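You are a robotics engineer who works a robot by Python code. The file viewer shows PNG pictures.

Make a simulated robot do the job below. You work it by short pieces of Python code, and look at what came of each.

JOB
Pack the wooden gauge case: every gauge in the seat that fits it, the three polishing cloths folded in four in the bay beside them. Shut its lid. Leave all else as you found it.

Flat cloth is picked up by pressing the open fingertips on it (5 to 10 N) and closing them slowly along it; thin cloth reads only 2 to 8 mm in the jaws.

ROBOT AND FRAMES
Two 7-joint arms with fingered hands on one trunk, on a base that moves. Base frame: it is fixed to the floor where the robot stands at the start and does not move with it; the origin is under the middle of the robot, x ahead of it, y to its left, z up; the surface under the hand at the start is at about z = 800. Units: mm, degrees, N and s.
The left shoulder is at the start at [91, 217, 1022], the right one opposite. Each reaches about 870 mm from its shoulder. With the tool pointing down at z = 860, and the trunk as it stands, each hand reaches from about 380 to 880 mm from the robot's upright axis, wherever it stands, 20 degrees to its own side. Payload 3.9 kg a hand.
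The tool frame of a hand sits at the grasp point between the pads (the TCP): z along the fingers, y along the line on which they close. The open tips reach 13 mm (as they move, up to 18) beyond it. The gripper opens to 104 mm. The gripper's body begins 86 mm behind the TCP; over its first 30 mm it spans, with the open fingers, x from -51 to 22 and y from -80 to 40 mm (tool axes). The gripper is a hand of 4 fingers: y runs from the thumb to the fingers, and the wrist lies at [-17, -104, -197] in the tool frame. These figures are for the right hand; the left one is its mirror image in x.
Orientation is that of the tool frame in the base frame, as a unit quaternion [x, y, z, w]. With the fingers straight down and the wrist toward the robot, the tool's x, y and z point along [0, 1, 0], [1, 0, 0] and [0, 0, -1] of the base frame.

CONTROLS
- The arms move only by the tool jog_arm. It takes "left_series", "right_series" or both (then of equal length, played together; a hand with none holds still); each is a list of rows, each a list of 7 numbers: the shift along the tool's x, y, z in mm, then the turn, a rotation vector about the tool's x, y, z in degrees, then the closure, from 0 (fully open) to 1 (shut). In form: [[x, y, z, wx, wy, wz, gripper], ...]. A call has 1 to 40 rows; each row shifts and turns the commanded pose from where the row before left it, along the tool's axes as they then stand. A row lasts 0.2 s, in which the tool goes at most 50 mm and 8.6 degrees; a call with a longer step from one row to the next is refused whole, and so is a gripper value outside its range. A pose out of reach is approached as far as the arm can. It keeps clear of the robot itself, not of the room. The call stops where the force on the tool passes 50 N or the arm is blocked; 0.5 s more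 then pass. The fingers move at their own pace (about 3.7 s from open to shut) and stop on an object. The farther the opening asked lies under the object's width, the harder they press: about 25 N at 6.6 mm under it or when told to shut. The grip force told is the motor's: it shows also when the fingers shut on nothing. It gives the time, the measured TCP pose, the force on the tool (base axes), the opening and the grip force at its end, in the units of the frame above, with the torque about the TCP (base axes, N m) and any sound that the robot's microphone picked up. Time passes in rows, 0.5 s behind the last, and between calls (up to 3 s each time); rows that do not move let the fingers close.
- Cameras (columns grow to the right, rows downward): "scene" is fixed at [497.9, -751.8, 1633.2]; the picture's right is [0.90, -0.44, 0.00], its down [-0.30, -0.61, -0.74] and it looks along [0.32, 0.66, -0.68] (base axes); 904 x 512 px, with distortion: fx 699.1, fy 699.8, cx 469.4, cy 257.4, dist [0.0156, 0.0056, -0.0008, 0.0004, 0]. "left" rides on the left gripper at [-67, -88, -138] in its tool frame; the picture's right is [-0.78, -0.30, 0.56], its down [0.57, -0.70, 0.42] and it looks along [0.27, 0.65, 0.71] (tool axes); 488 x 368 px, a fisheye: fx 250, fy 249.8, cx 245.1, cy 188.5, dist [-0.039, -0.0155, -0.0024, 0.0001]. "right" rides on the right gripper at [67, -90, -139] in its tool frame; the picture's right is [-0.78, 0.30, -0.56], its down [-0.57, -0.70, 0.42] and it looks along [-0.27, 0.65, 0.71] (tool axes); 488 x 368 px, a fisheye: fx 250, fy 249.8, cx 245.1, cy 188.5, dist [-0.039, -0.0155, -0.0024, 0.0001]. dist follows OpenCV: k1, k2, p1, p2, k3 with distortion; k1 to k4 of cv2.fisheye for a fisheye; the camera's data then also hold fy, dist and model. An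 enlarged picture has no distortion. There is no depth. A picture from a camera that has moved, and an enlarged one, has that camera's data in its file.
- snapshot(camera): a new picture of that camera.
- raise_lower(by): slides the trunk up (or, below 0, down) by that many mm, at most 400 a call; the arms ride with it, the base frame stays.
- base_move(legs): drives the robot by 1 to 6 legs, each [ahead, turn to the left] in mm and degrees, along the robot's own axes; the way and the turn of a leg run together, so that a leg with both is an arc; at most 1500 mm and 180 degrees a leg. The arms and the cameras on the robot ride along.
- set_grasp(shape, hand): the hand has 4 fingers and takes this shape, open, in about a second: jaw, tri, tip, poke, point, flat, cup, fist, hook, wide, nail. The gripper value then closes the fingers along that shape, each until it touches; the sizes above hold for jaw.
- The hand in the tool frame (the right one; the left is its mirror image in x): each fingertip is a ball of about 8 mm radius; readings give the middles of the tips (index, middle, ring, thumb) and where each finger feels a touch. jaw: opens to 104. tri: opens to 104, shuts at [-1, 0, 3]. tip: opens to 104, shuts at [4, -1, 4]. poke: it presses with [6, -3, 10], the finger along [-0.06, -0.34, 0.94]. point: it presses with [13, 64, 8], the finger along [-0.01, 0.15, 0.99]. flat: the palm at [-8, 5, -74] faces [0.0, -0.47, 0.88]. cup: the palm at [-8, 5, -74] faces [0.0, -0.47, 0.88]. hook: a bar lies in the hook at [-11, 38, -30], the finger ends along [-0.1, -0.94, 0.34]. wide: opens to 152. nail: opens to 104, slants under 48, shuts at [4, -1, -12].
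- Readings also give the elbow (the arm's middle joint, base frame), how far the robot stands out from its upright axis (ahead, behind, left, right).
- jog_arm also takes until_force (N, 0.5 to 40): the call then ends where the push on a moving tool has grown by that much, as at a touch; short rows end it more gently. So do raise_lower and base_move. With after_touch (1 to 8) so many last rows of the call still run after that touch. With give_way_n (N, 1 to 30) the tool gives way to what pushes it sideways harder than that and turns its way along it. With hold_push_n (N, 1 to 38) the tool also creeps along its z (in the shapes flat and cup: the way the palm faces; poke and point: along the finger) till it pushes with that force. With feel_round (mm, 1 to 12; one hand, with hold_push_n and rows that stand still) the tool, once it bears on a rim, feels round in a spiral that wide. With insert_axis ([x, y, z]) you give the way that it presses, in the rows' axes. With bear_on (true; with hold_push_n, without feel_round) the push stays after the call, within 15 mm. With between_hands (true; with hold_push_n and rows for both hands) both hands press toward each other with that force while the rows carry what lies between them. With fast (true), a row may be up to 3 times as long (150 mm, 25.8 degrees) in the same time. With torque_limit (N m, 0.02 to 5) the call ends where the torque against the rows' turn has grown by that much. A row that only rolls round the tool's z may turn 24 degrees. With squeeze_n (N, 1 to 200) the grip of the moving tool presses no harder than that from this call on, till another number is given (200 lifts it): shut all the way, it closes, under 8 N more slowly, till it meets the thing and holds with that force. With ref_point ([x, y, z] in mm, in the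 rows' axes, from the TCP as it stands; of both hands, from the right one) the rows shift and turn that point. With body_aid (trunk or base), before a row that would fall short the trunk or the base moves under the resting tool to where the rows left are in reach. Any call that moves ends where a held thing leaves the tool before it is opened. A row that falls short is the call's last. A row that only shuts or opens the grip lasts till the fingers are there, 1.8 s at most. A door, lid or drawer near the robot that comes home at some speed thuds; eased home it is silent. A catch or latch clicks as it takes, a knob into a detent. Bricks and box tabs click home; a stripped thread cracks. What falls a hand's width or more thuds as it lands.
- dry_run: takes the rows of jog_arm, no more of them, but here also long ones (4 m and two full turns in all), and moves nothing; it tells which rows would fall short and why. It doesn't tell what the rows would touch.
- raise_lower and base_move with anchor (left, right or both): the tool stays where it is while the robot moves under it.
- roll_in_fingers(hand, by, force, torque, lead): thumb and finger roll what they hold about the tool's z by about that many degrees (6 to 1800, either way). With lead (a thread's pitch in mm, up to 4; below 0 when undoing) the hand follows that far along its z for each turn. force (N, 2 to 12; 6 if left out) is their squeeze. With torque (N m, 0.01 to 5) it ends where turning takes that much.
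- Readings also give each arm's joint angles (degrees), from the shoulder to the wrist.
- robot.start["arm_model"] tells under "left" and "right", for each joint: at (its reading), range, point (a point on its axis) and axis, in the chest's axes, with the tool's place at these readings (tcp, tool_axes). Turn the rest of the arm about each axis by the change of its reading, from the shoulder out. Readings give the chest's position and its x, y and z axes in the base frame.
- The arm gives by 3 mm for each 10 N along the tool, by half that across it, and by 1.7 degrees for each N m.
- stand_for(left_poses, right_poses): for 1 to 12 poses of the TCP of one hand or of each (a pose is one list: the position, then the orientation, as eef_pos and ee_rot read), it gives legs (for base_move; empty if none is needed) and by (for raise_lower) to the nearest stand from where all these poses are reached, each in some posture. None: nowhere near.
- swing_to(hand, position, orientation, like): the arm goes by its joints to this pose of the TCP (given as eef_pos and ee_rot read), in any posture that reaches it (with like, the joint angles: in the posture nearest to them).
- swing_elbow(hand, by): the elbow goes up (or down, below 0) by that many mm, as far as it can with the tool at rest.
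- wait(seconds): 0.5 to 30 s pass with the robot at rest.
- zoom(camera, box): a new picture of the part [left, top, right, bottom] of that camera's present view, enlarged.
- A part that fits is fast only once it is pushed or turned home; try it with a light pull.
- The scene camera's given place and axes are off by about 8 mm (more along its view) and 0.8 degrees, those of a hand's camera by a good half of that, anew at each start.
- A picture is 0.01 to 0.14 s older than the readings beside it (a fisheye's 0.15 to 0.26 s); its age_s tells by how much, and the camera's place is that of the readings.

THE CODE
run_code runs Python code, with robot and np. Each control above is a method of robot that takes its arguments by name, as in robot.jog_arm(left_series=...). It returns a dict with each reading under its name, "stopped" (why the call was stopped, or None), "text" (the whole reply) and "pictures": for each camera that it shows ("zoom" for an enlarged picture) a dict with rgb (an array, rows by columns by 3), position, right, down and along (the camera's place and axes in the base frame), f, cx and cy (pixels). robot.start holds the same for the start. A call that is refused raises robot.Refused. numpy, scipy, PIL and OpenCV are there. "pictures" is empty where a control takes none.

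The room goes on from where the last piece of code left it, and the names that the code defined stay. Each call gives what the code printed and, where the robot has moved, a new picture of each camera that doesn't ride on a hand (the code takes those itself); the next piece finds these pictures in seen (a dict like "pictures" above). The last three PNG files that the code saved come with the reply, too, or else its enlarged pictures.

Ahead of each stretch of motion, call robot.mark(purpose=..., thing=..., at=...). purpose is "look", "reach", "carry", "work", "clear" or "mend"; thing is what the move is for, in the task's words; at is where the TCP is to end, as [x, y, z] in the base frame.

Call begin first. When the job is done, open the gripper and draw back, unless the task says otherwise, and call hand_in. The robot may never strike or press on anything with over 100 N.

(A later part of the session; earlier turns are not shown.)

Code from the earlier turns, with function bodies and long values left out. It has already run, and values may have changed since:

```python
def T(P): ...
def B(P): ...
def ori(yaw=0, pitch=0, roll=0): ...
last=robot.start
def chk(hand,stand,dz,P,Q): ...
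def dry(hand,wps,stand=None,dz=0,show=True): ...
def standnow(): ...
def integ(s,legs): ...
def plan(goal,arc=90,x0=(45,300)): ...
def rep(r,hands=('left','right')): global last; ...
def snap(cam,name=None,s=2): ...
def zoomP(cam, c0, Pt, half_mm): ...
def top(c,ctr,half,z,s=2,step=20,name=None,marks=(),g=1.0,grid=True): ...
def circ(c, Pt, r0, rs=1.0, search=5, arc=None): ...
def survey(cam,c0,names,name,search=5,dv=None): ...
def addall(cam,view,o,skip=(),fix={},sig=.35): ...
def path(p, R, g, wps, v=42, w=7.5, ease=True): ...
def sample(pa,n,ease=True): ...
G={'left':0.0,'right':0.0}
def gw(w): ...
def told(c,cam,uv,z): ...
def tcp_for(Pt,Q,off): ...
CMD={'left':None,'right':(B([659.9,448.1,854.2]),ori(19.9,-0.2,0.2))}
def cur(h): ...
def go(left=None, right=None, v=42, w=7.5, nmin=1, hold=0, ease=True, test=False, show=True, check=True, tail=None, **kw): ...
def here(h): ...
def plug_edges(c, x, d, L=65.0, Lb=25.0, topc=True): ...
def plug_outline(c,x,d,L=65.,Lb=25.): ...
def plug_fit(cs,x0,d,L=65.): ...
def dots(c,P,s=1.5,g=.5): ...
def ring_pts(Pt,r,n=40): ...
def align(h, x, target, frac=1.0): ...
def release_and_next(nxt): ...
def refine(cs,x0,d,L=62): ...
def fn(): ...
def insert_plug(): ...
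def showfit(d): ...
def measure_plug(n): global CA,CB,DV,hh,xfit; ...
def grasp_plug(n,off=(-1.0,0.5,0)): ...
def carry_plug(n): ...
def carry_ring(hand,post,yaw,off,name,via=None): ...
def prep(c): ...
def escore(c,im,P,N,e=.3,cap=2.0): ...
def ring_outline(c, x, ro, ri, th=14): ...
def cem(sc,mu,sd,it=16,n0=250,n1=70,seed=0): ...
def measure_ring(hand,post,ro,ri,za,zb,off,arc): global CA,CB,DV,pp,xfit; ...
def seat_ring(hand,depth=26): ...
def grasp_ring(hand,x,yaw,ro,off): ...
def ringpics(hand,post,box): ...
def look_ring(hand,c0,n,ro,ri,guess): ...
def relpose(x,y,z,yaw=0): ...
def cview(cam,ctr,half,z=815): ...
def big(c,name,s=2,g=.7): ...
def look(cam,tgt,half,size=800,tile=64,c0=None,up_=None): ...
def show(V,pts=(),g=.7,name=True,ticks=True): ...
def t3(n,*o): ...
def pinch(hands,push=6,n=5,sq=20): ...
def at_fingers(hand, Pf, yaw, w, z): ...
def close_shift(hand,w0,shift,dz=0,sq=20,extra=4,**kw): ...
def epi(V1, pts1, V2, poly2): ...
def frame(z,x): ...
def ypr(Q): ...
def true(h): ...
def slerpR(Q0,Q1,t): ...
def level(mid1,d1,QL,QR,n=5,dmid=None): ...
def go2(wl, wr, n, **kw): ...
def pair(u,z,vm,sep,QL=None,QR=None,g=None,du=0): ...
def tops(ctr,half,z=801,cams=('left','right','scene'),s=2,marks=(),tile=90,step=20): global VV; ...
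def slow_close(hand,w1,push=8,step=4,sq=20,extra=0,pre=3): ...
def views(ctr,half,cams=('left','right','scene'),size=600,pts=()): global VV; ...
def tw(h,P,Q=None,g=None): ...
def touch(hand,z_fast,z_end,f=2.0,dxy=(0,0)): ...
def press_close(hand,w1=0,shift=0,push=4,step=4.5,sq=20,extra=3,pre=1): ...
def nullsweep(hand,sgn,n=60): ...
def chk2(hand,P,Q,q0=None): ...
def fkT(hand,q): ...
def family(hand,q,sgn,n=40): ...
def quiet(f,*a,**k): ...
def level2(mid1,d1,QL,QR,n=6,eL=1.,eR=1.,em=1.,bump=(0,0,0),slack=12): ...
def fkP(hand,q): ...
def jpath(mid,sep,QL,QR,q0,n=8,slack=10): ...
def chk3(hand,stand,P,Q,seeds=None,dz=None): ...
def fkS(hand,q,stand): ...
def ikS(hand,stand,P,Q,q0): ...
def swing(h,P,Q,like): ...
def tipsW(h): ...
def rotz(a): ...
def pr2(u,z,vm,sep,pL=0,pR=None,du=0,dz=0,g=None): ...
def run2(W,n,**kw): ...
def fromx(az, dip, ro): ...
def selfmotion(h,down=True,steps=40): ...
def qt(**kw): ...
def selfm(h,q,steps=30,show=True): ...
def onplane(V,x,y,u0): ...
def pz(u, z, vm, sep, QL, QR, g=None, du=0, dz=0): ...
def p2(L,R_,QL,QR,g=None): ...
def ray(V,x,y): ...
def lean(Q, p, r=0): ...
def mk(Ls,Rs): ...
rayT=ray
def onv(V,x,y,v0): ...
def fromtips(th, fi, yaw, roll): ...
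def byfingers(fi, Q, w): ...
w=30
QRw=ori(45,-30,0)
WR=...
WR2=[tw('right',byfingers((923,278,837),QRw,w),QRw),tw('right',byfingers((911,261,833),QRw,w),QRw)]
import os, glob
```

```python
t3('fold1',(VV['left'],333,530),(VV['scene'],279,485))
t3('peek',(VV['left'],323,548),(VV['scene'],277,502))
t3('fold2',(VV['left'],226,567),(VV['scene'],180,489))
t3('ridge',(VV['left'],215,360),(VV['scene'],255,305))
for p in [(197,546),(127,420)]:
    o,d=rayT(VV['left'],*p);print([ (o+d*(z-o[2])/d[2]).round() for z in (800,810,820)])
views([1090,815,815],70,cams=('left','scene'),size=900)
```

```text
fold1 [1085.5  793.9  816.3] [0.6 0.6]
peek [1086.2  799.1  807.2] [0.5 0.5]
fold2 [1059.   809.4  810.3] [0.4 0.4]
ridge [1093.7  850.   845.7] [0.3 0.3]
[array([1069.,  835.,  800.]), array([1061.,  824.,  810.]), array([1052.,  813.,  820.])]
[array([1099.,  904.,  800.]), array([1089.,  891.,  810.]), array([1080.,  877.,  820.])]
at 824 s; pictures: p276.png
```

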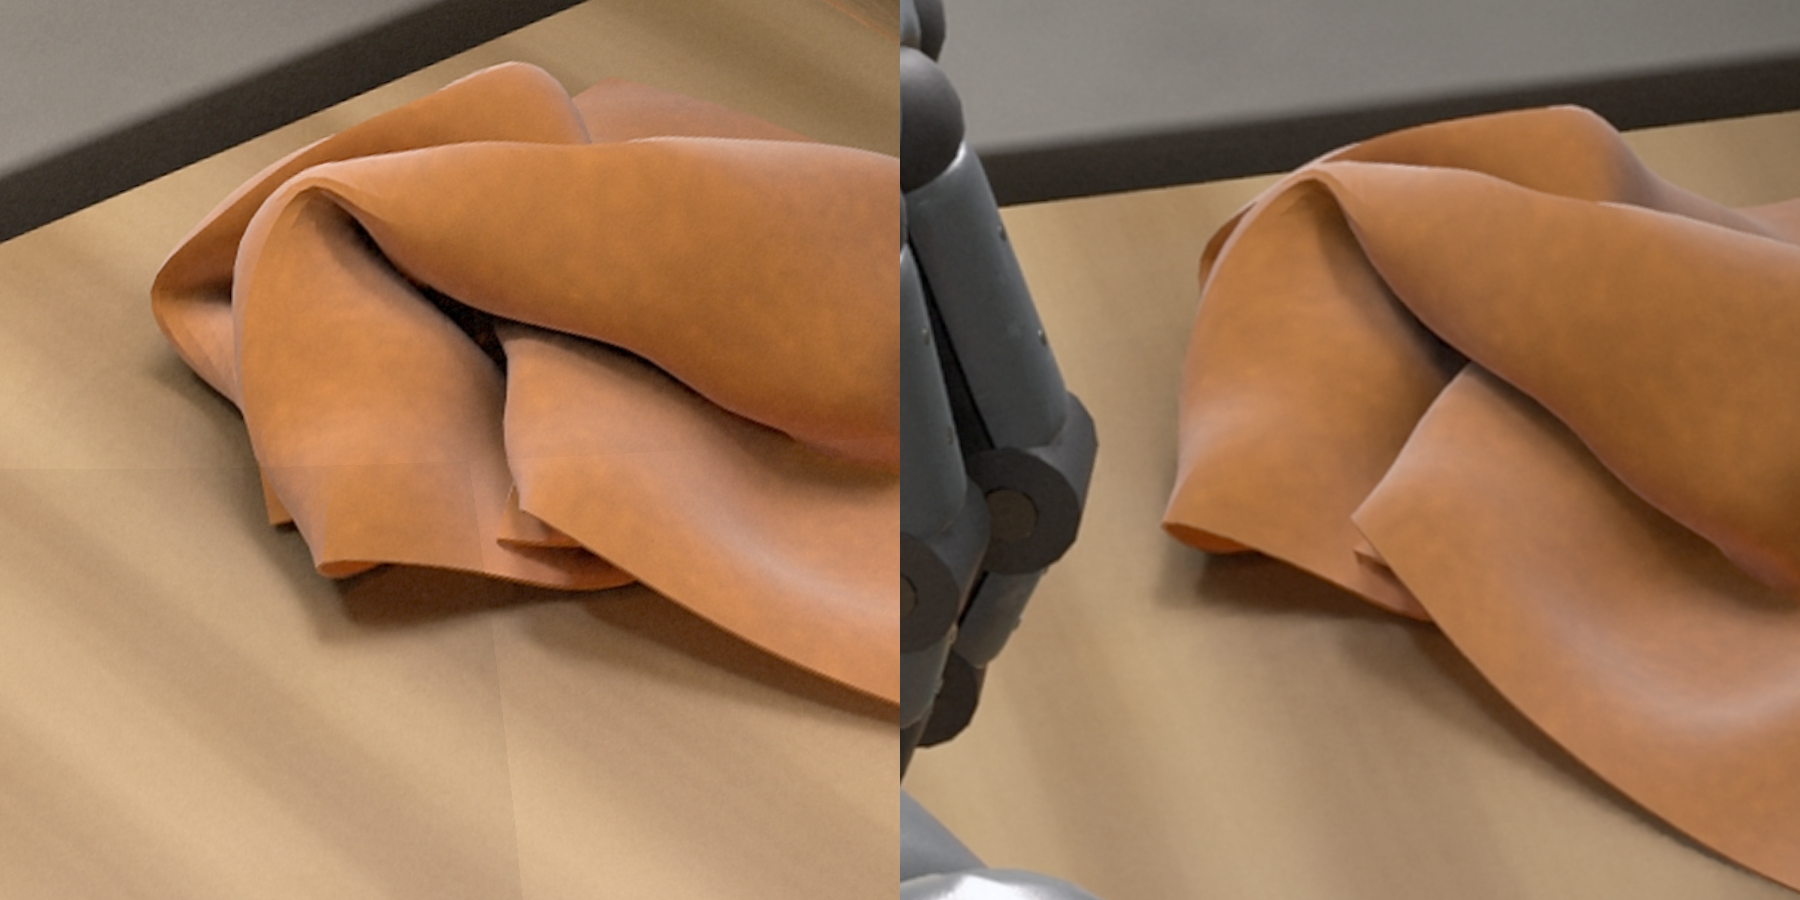

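```python
print(standnow())
robot.mark(purpose='reach',thing='orange polishing cloth',at=B([985,815,885]).tolist())
L=[tw('left',[945,680,950],ori(-8,5,0)),tw('left',[985,815,885],ori(5,12,0),gw(38))]
R_=[tw('right',[897,248,895],ori(43,-27,0)),tw('right',[815,280,1010],ori(-5,0,30),gw(30))]
print(qt(left=L,right=R_))
r=go(left=L,right=R_,v=36)
S0=snap('scene')
views([1085,835,812],75,cams=('left','scene'),size=900)
```

```text
[394.6 654.8 -26.1]
(True, "11 rows: ['every row is in reach']")
t=826.8 stopped: None
  left T [987.7 815.7 888.6] ypr [ 4.8 12.2  0. ] F [0.5 0.2 0.3] w 35.9 gf 0.0 {}
  right T [ 813.5  279.2 1008.4] ypr [-5.1  0.2 30.3] F [ 0.5  1.  -0.1] w 30.3 gf 0.1 {}
at 827 s; pictures: scene, p277.png
```

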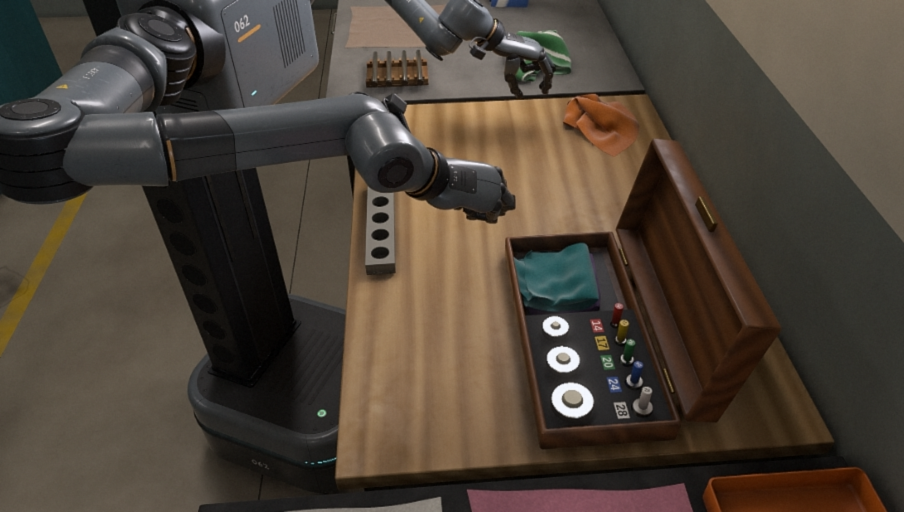

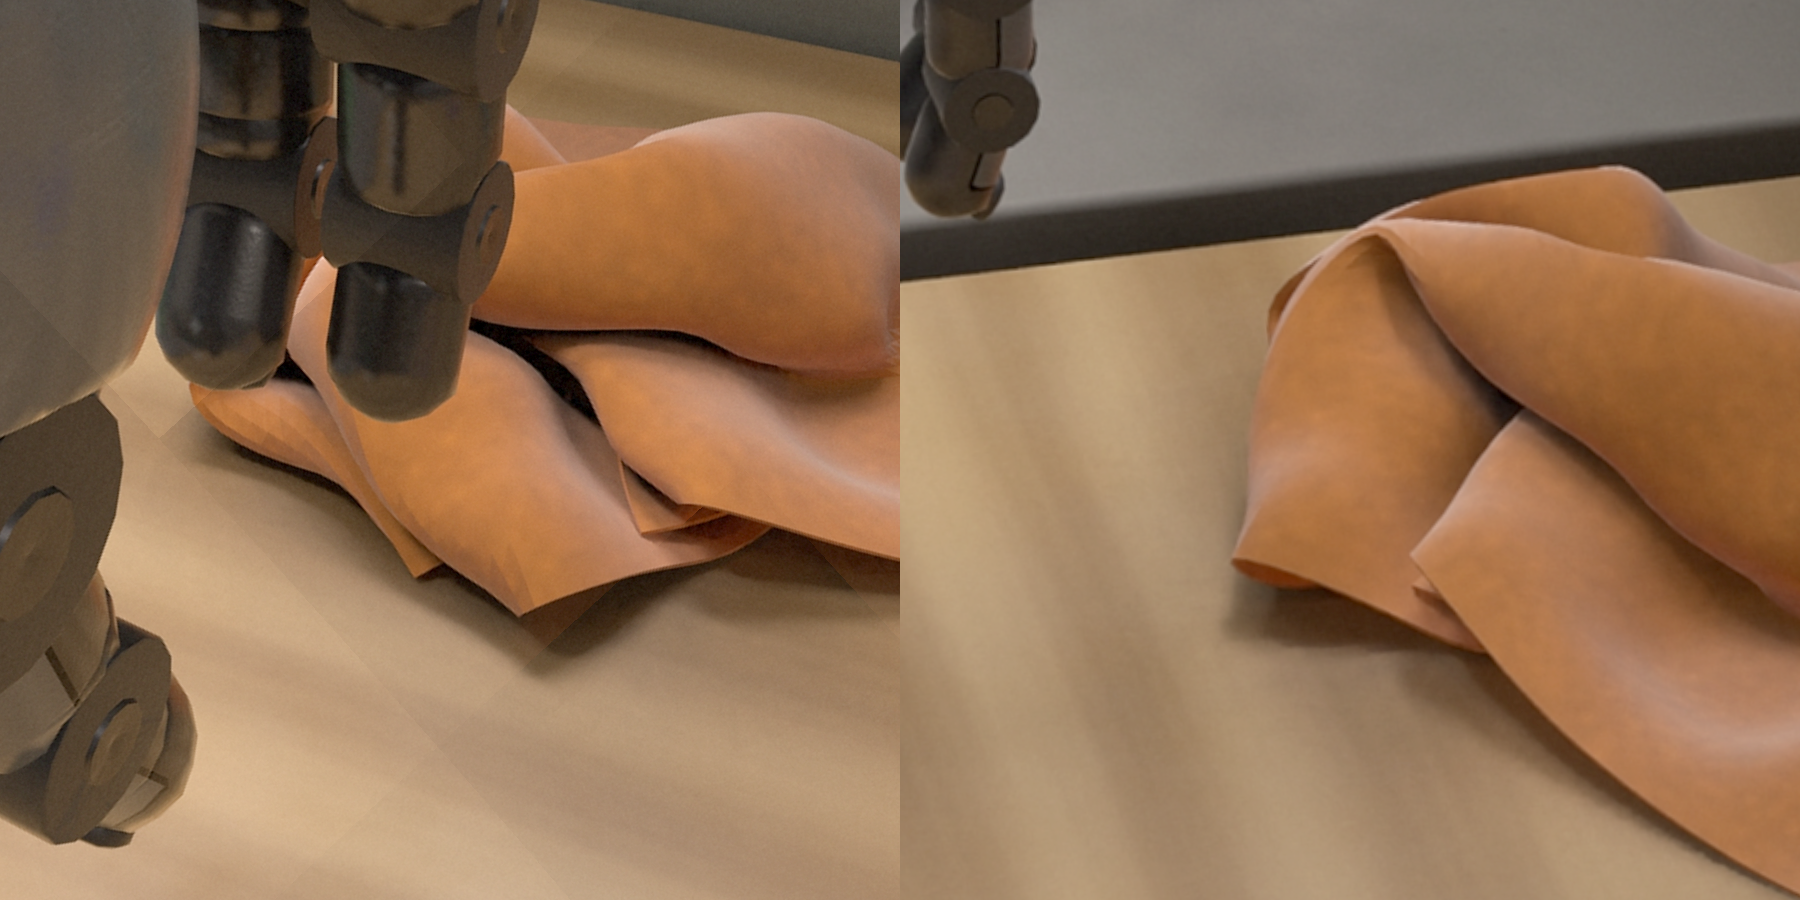

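```python
Vo=VV
t3('fold1',(Vo['left'],684,504),(Vo['scene'],512,552))
t3('fold2',(Vo['left'],521,615),(Vo['scene'],332,558))
t3('peek',(Vo['left'],641,531),(Vo['scene'],513,586))
views([965,310,825],115,cams=('right','scene'),size=850)
```

```text
fold1 [1084.8  794.3  815.3] [0.7 0.7]
fold2 [1058.5  811.2  807.9] [0.9 0.9]
peek [1087.1  801.5  804.6] [0.3 0.3]
at 827 s; pictures: p278.png
```

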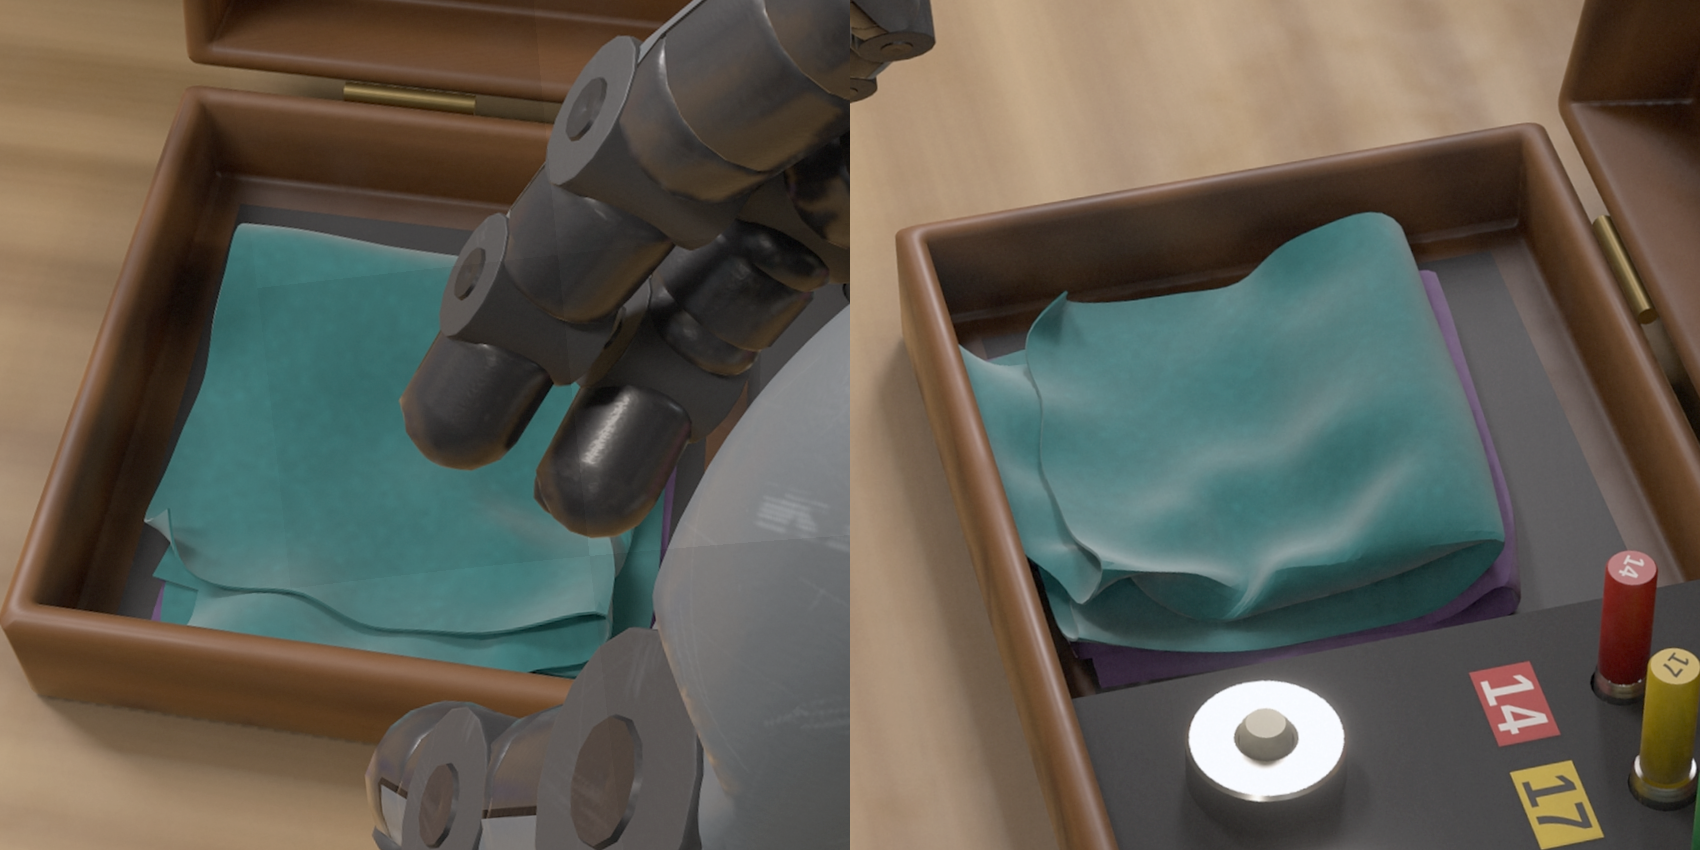

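```python
robot.mark(purpose='reach',thing='orange polishing cloth',at=B([1092,787,816]).tolist())
r=robot.base_move(legs=[[-120,21]],anchor='left');CMD['left']=CMD['right']=None
rep(r);print(standnow(),r['left_joint angles'],T(r['left_elbow']))
S0=snap('scene')
views([1100,785,812],75,cams=('left','scene'),size=900)
```

```text
t=830.6 stopped: None
  left T [986.8 816.8 889.4] ypr [ 5.2 12.3  0.1] F [0.5 0.5 0.1] w 36.3 gf 0.0 {}
  right T [ 804.   487.9 1007.8] ypr [16.1  0.3 30.1] F [ 0.1  1.2 -0.1] w 30.3 gf 0.1 {}
[276.8 687.8  -5. ] [38.5, 42.9, -45.6, 95.4, 13.5, -67.5, 64.9] [ 576.9 1043.3 1018.1]
at 831 s; pictures: scene, p279.png
```

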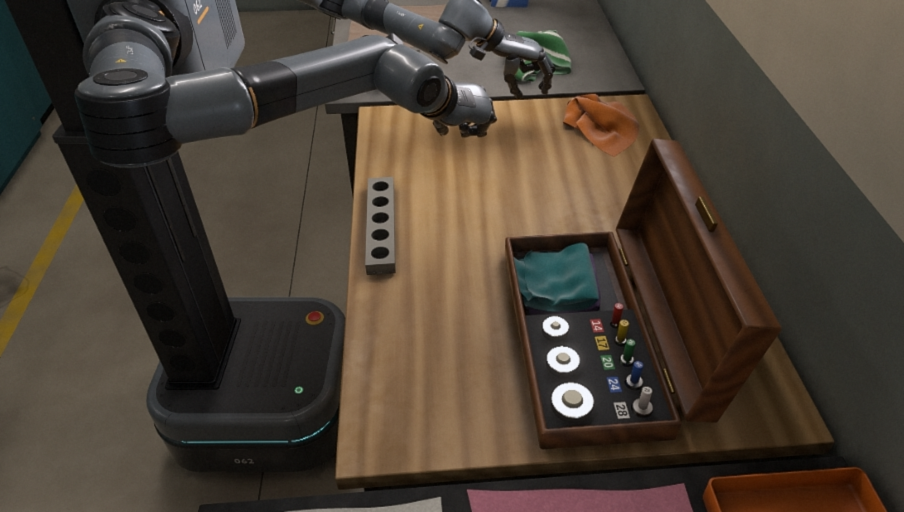

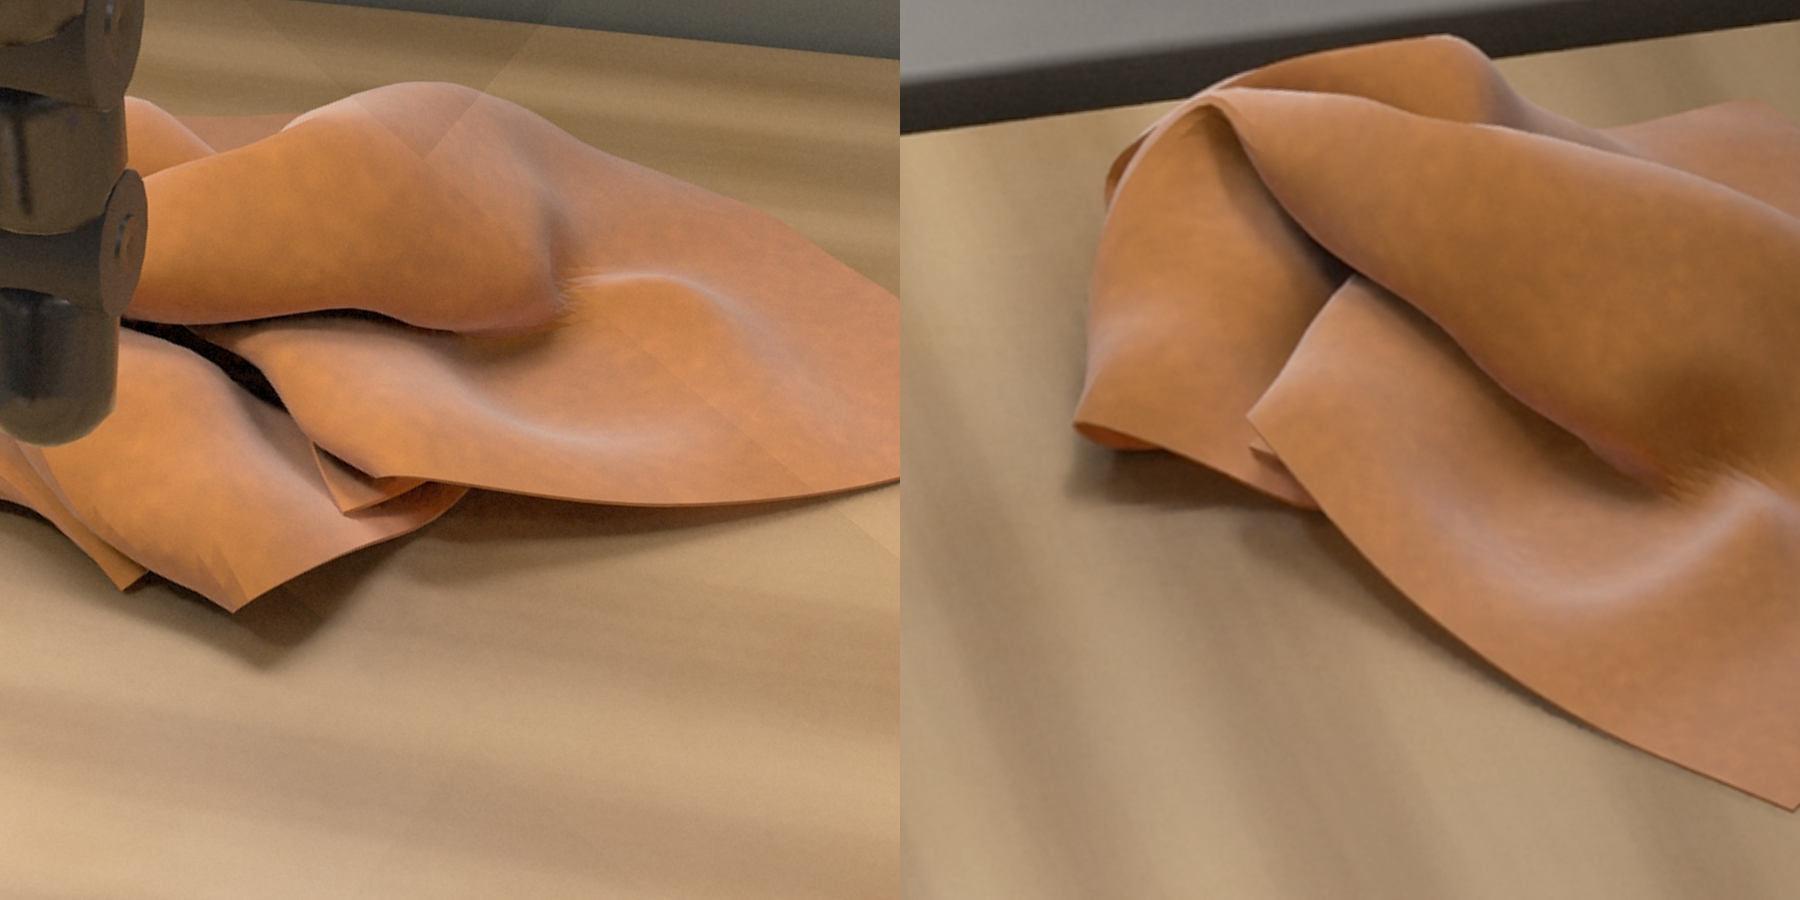

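```python
E=epi(VV['left'],[(387,477),(440,481),(500,491),(570,499),(650,504),(740,502),(820,493),(890,481)],VV['scene'],[(347,416),(380,461),(425,512),(470,561),(530,615),(600,668),(690,722),(780,762),(893,809)])
```

```text
(387, 477) [1084.3  791.9  817.3] [0.3 0.3] [347. 416.]
(440, 481) [1084.3  783.4  818.4] [0. 0.] [360.6 434.5]
(500, 491) [1087.4  774.2  815.2] [0. 0.] [393.4 476.1]
(570, 499) [1091.6  763.5  811.8] [0. 0.] [435.3 523.2]
(650, 504) [1096.6  750.9  808.7] [0. 0.] [484.6 574.1]
(740, 502) [1102.8  736.5  806.4] [0. 0.] [545.1 626.4]
(820, 493) [1126.3  722.5  791.1] [0. 0.] [706.6 729.4]
(890, 481) [1122.   711.3  799.2] [0. 0.] [702.  727.4]
at 831 s; pictures: none, as the robot has not moved
```

```python
Q=ori(20,20,0);P=byfingers([1104,780,826.5],Q,34);print(P)
L=[tw('left',P+[-25,0,32],ori(17,18,0),gw(34)),tw('left',P+[0,0,3],Q,gw(34))]
R_=[tw('right',[850,510,1000],ori(5,0,48),gw(30))]
print(qt(left=L,right=R_),qt(left=L+[tw('left',P+[22,8,-6],Q)]))
r=go(left=L,right=R_,v=22)
print([t.round(1) for t in tipsW('left')])
S0=snap('scene')
views([1090,778,815],60,cams=('left','scene'),size=800)
```

```text
[1080.6  771.5  821.7]
(True, "4 rows: ['every row is in reach']") (True, "5 rows: ['every row is in reach']")
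t=832.5 stopped: None
  left T [1083.7  770.5  827.1] ypr [19.9 19.9  0.2] F [0.7 0.3 0. ] w 34.4 gf 0.0 {}
  right T [847.7 509.4 997.4] ypr [ 5.1 -0.1 48. ] F [-0.7  1.5  0.2] w 30.3 gf 0.1 {}
[array([1106.8,  771.5,  829.5]), array([1100.7,  790.3,  828.1]), array([1047. ,  790.3,  872.2]), array([1058.3,  763. ,  812.2])]
at 832 s; pictures: scene, p280.png
```

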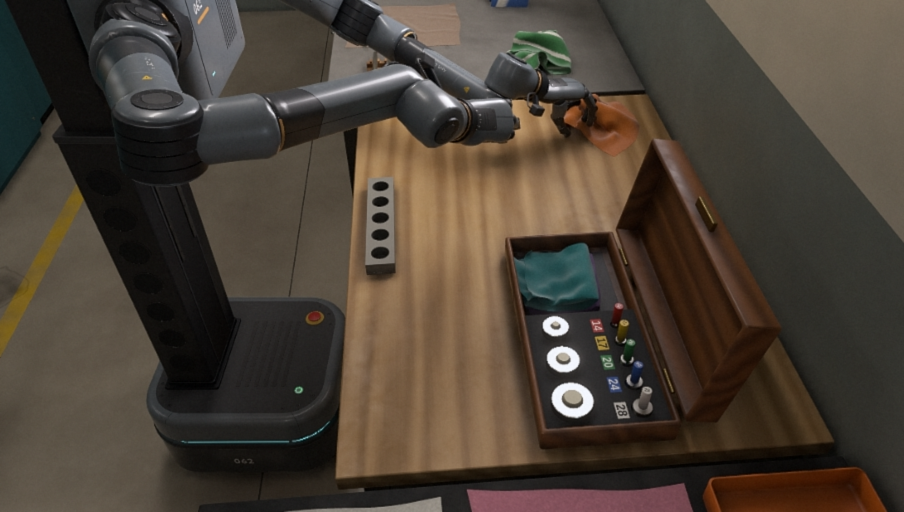

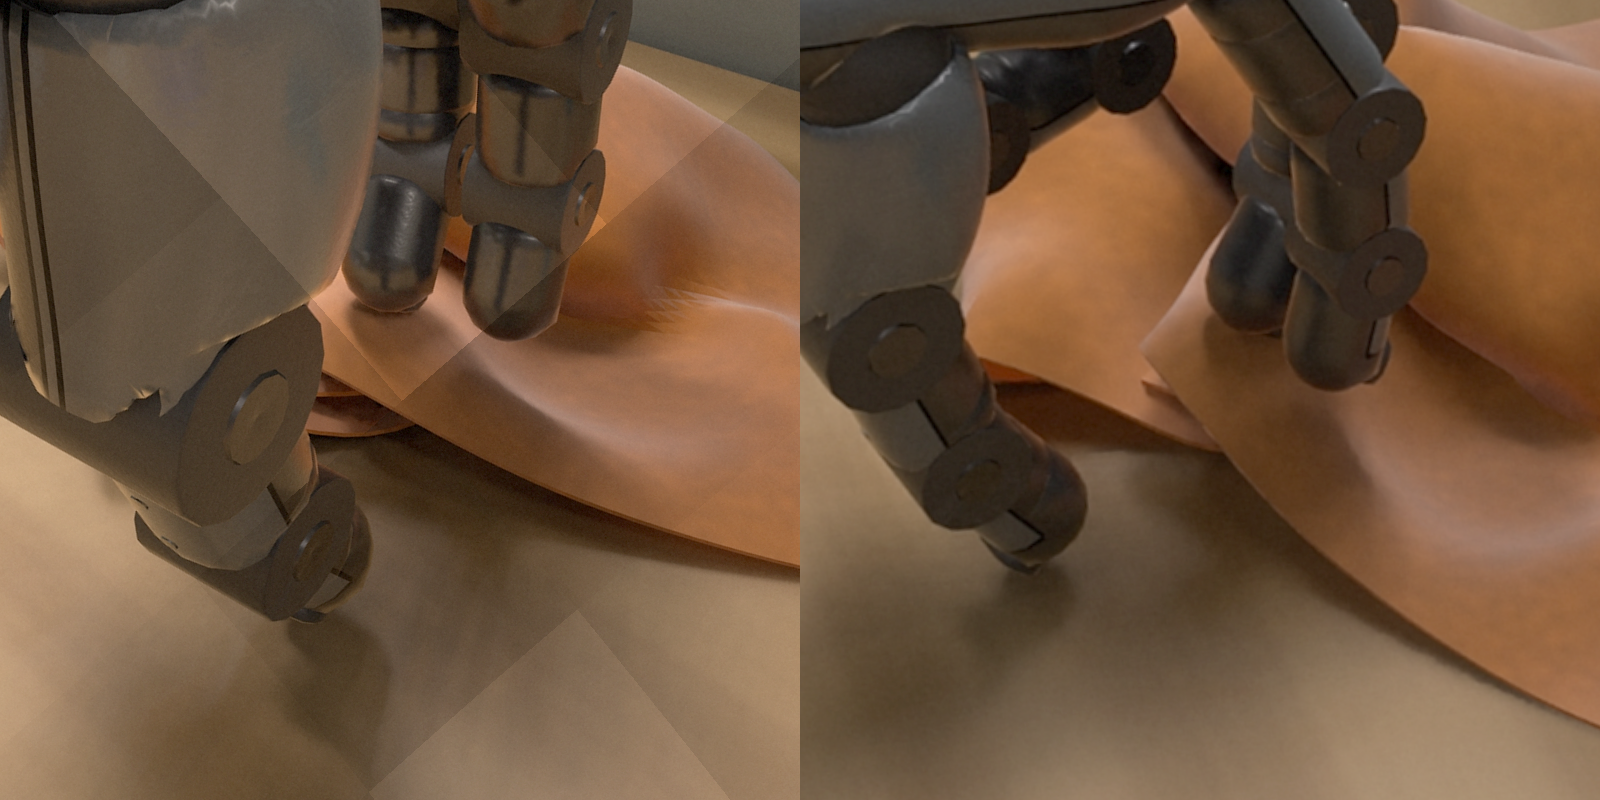

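```python
def bythumb(th,Q,w):
    return np.array(th,float)-T(Q@np.array([0,-(w/2+8.3),2.8]))
print(bythumb(tipsW('left')[3],cur('left')[1],34.4),true('left'))
Q1=ori(20,25,0);Q2=ori(20,23,0)
L=[tw('left',bythumb([1083,772,809.3],Q1,22),Q1,gw(22)),tw('left',bythumb([1091,775,809.3],Q2,10),Q2,gw(10)),tw('left',bythumb([1093,775.7,809.8],Q2,0),Q2,1.0)]
robot.mark(purpose='reach',thing='orange polishing cloth',at=B(L[-1][0]).tolist())
r=go(left=L,nmin=8,hold=4,ease=False,squeeze_n=20)
print([t.round(1) for t in tipsW('left')])
S0=snap('scene')
views([1095,778,815],60,cams=('left','scene'),size=800)
```

```text
[1079.9  770.9  823.6] [1080.7  771.   824.1]
t=835.4 stopped: None
  left T [1102.1  777.6  818.6] ypr [20.  23.   0.1] F [0.6 0.2 0.6] w 7.8 gf 20.0 {'left_mean force': [0.67, 0.13, 0.44]}
[array([1113.2,  775. ,  815.7]), array([1103.6,  792. ,  816.6]), array([1060.9,  795.8,  872.2]), array([1095. ,  776.1,  813.5])]
at 836 s; pictures: scene, p281.png
```

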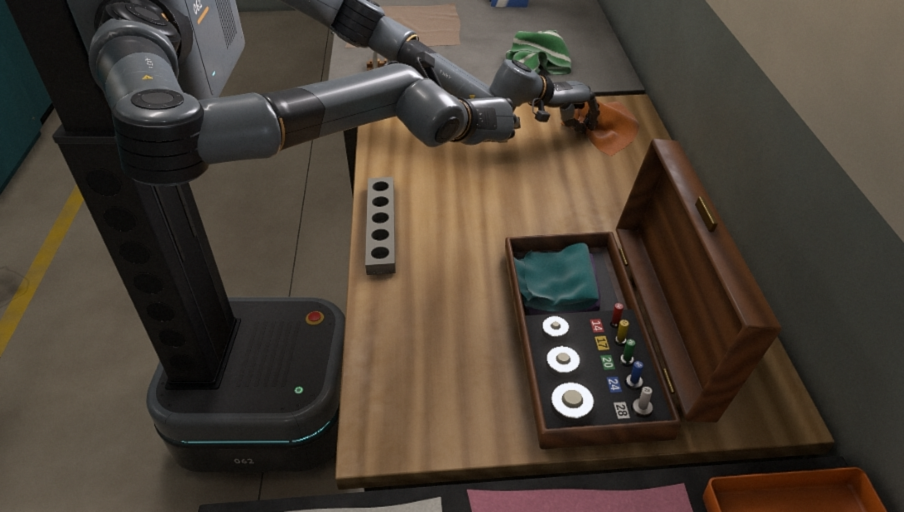

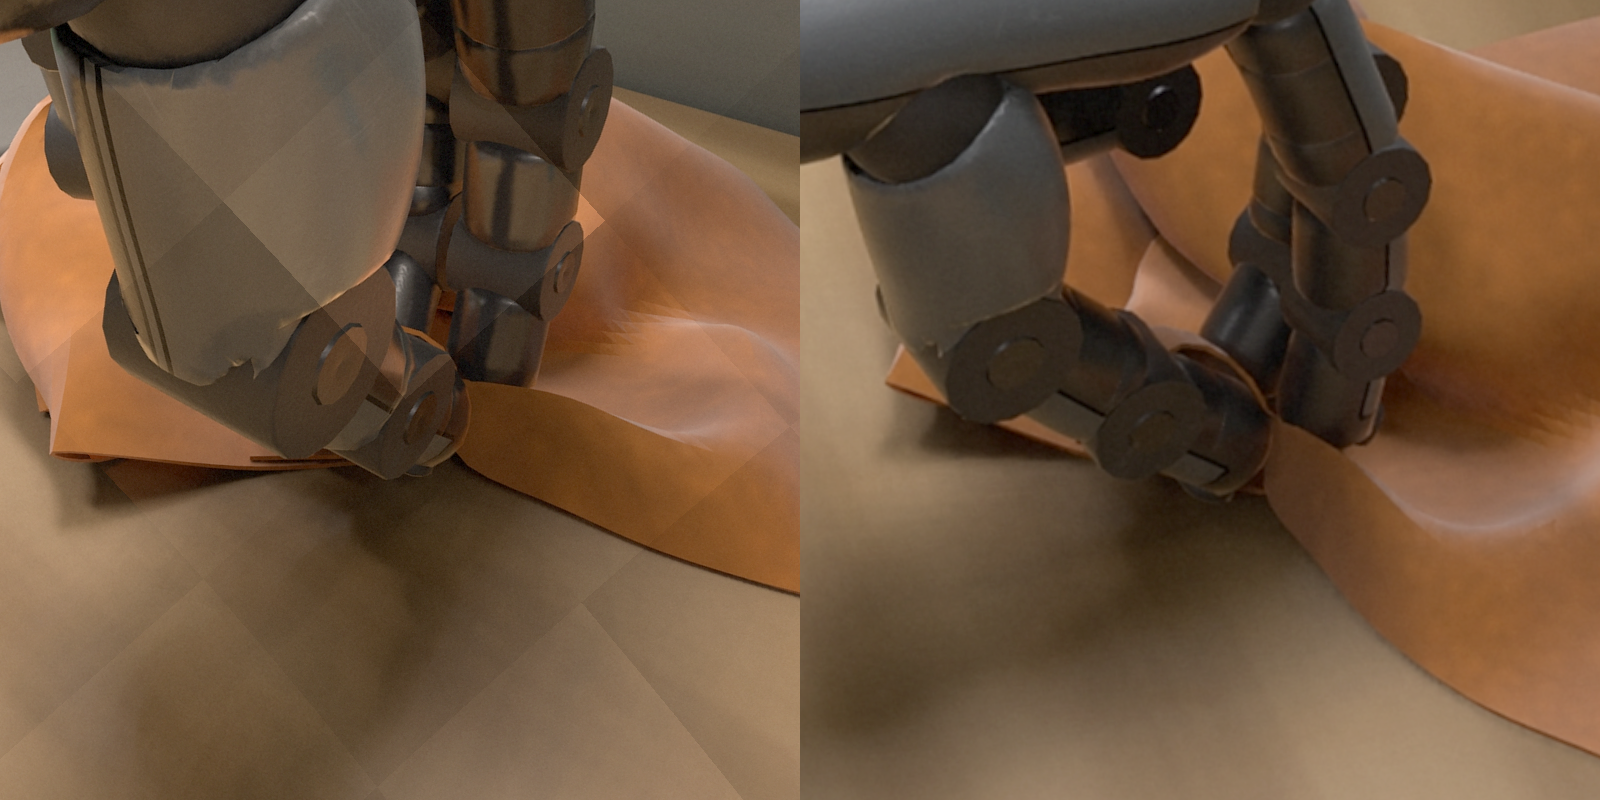

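```python
robot.mark(purpose='carry',thing='orange polishing cloth',at=B([925,715,1110]).tolist())
L=[tw('left',[1085,772,870],ori(18,20,0)),tw('left',[1020,750,1010],ori(8,10,-5)),tw('left',[925,715,1110],ori(0,0,-10))]
print(qt(left=L))
r=go(left=L,v=26,hold=6)
S0=snap('scene')
views([925,705,975],190,cams=('right','scene'),size=900)
```

```text
(True, "10 rows: ['every row is in reach']")
t=839.7 stopped: None
  left T [ 928.9  714.5 1112.4] ypr [ 0.2  0.  -9.9] F [0.5 0.5 0.2] w 6.7 gf 20.4 {'left_mean force': [0.46, 0.24, -0.19]}
at 841 s; pictures: scene, p282.png
```

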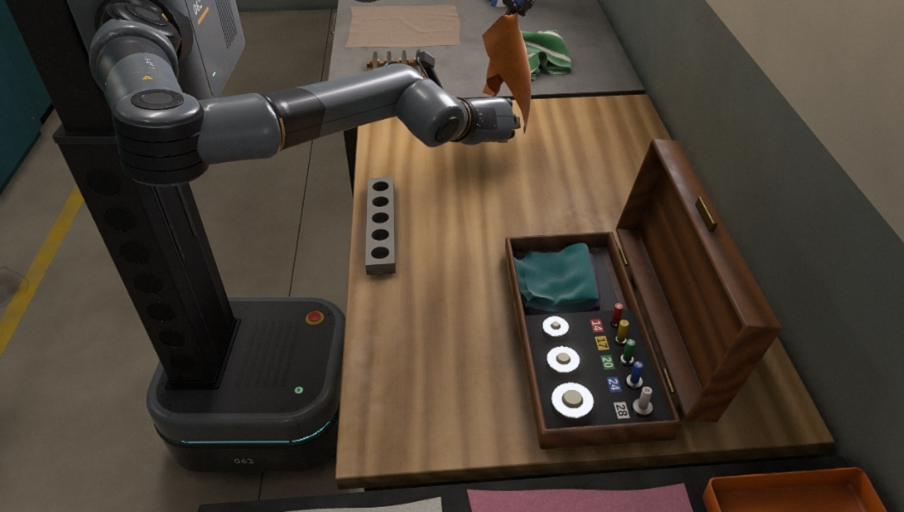

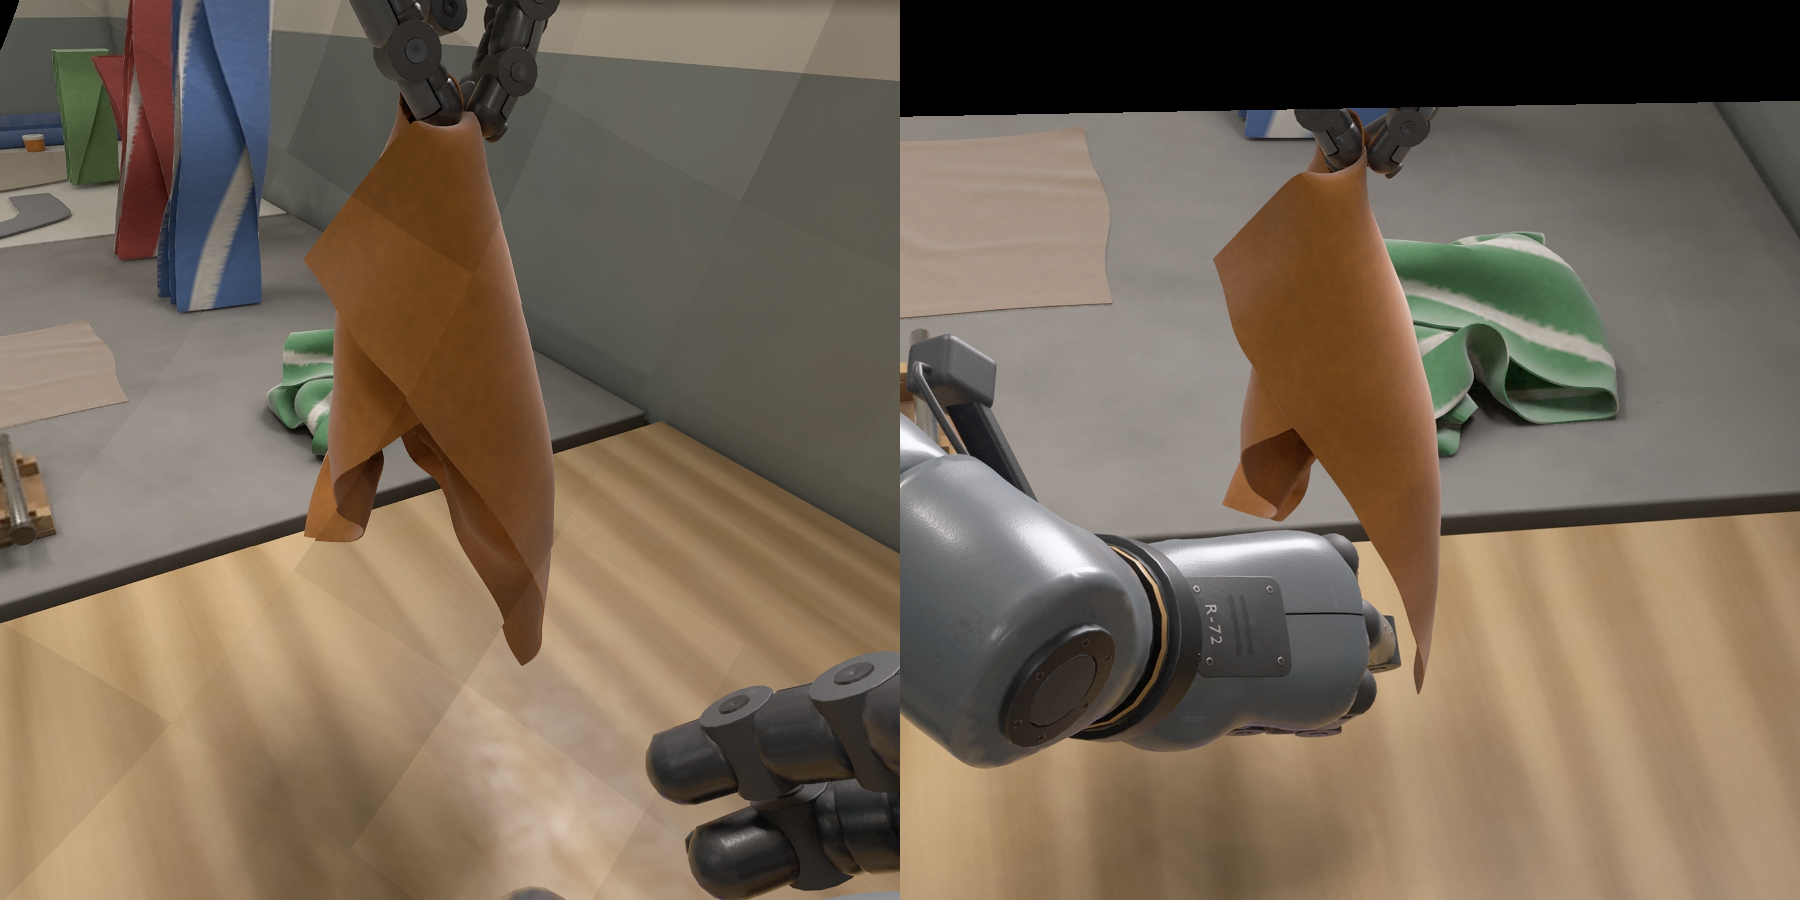

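```python
S0=snap('scene')
views([895,700,1030],130,cams=('right','scene','left'),size=660)
```

```text
at 843 s; pictures: p283.png
```

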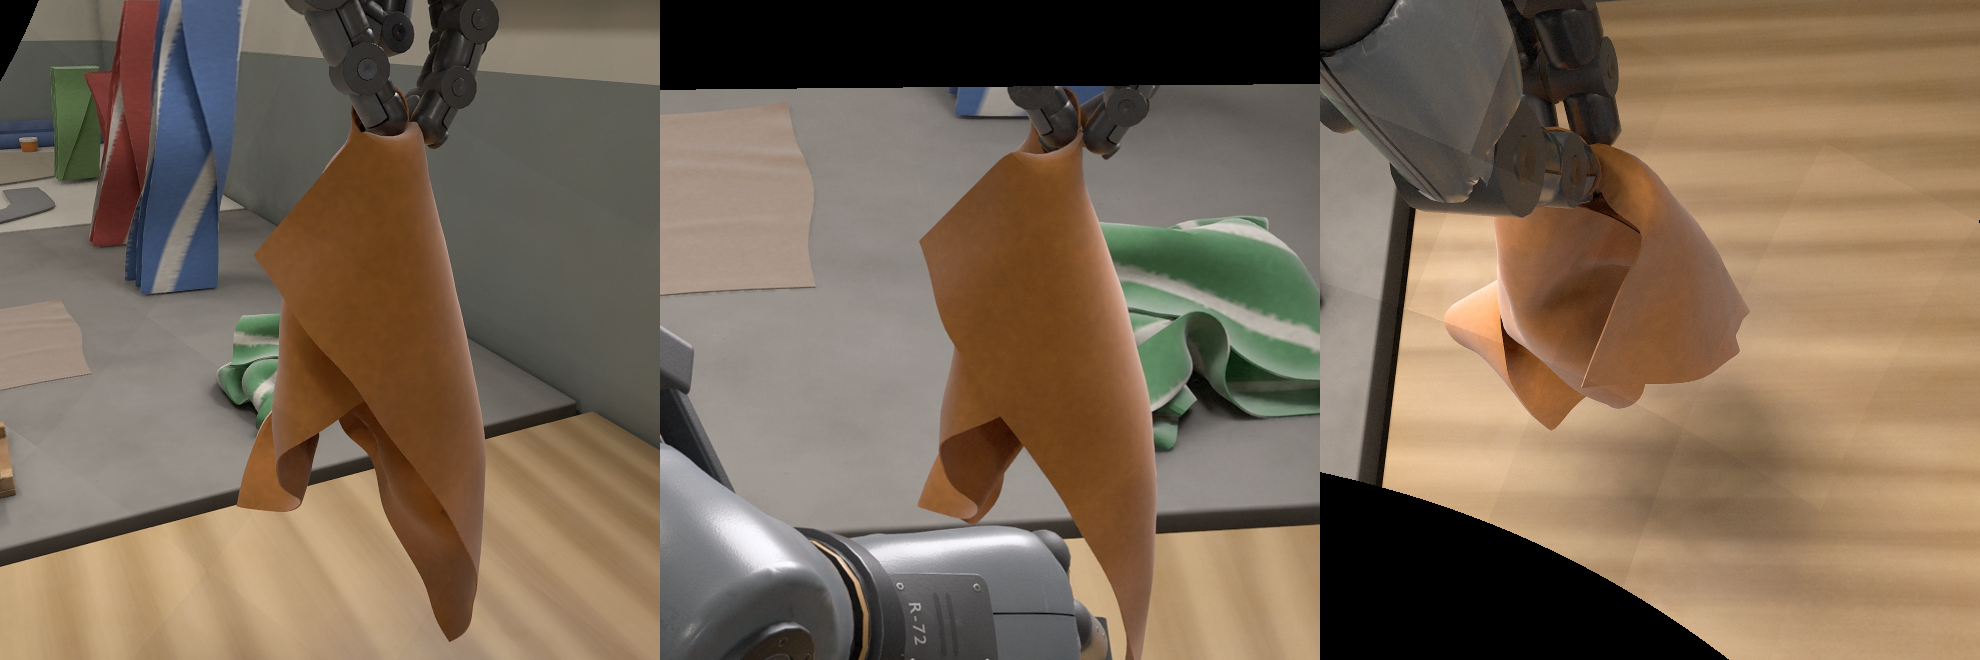

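```python
R_,S_,L_=VV['right'],VV['scene'],VV['left']
A=t3('A',(R_,255,256),(S_,259,241),(L_,261,387))
t3('bend',(R_,355,131),(S_,353,152),(L_,321,234))
epi(R_,[(275,231),(300,200),(325,170)],L_,[(261,387),(280,340),(300,290),(318,255),(321,234)])
epi(R_,[(270,280),(287,303),(310,333),(345,370),(380,420)],L_,[(261,387),(300,384),(350,383),(385,377),(419,350),(428,312)])
t3('c2',(R_,237,505),(S_,258,506),(L_,232,430))
t3('c3',(R_,452,641),(L_,429,312))
```

```text
A [ 869.5  719.6 1059.2] [2.8 1.5 2.4]
bend [ 902.   693.5 1107.2] [0.5 1.8 1.4]
(275, 231) [ 878.2  712.9 1068.6] [0. 0.] [276.7 348.1]
(300, 200) [ 885.9  706.2 1081.1] [0. 0.] [290.5 313.7]
(325, 170) [ 892.9  699.6 1092.7] [0.1 0.1] [305.7 278.9]
(270, 280) [ 868.4  694.4 1055.9] [0. 0.] [336.9 383.3]
(287, 303) [ 870.5  683.5 1050.2] [0. 0.] [369.6 379.6]
(310, 333) [ 875.6  675.4 1040.9] [0. 0.] [393.1 370.6]
(345, 370) [ 885.1  666.6 1028.3] [0. 0.] [415.8 352.5]
(380, 420) [ 897.9  663.  1007.1] [0.1 0.1] [422.7 334.5]
c2 [872.9 770.  912. ] [2.6 1.  2.5]
c3 [938.3 656.4 894.1] [4.9 4.9]
at 843 s; pictures: none, as the robot has not moved
```

```python
print(last['left_joint angles'],last['right_joint angles'])
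print([ (j['range']) for j in robot.start['arm_model']['left']['joints']] if 'joints' in robot.start['arm_model']['left'] else robot.start['arm_model']['left'].keys())
for yw in (70,90,105,120,135):
    for P in ([925,715,1110],[900,740,1110],[880,780,1100]):
        print(yw,P,qt(left=[tw('left',P,lean(ori(yw,0,0),15,0))])[1][:110])
```

```text
[59.1, 33.1, -28.2, 102.3, 39.6, -100.4, 57.8] [60.3, 83.4, -66.1, 116.7, 106.8, -22.9, 41.5]
dict_keys(['at', 'range', 'point', 'axis', 'slides', 'tcp', 'tool_axes'])
70 [925, 715, 1110] 11 rows: ['every row is in reach']
70 [900, 740, 1110] 11 rows: ['every row is in reach']
70 [880, 780, 1100] 11 rows: ['every row is in reach']
90 [925, 715, 1110] 13 rows: ['every row is in reach']
90 [900, 740, 1110] 13 rows: ['every row is in reach']
90 [880, 780, 1100] 13 rows: ['every row is in reach']
105 [925, 715, 1110] 15 rows: ['every row is in reach']
105 [900, 740, 1110] 15 rows: ['every row is in reach']
105 [880, 780, 1100] 15 rows: ['every row is in reach']
120 [925, 715, 1110] 16 rows: ['every row is in reach']
120 [900, 740, 1110] 16 rows: ['every row is in reach']
120 [880, 780, 1100] 16 rows: ['every row is in reach']
135 [925, 715, 1110] 18 rows: ['every row is in reach']
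135 [900, 740, 1110] 18 rows: ['every row is in reach']
135 [880, 780, 1100] 18 rows: ['every row is in reach']
at 843 s; pictures: scene
```

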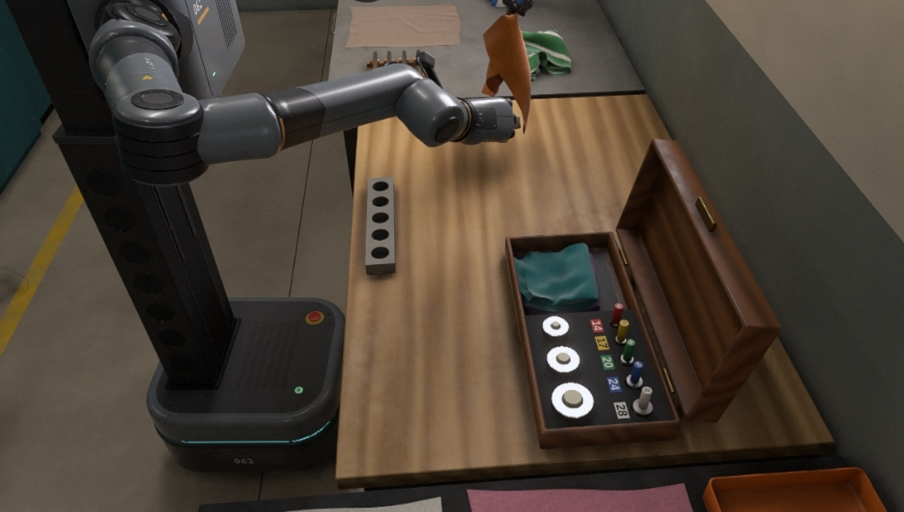

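```python
QLt=ori(112,-15,-12)
print(chk3('left',standnow(),[915,705,1065],QLt,seeds=[last['left_joint angles'],[30,60,-60,100,60,-60,-20]]))
print(robot.start['arm_model']['left']['range'])
L=[tw('left',[920,712,1090],ori(55,-6,-11)),tw('left',[915,705,1065],QLt)]
R_=[tw('right',[865,530,1030],ori(-22,10,62),gw(28))]
print(qt(left=L,right=R_))
print(qt(left=L,right=R_+[tw('right',[930,648,1025],ori(-25,18,70))]))
```

```text
[  96  -23   65   34  -76 -115  128] e32 m0 el[ 606  705 1180] | [  96   36  -75   82   90 -114 -172] e18 m0 el[ 670  924 1246]
[[-66.0, 170.0], [-23.0, 147.0], [-147.0, 147.0], [2.0, 144.0], [-164.0, 164.0], [-115.0, 115.0], [-172.0, 172.0]]
(True, "16 rows: ['every row is in reach']")
(True, "16 rows: ['every row is in reach']")
at 843 s; pictures: scene
```

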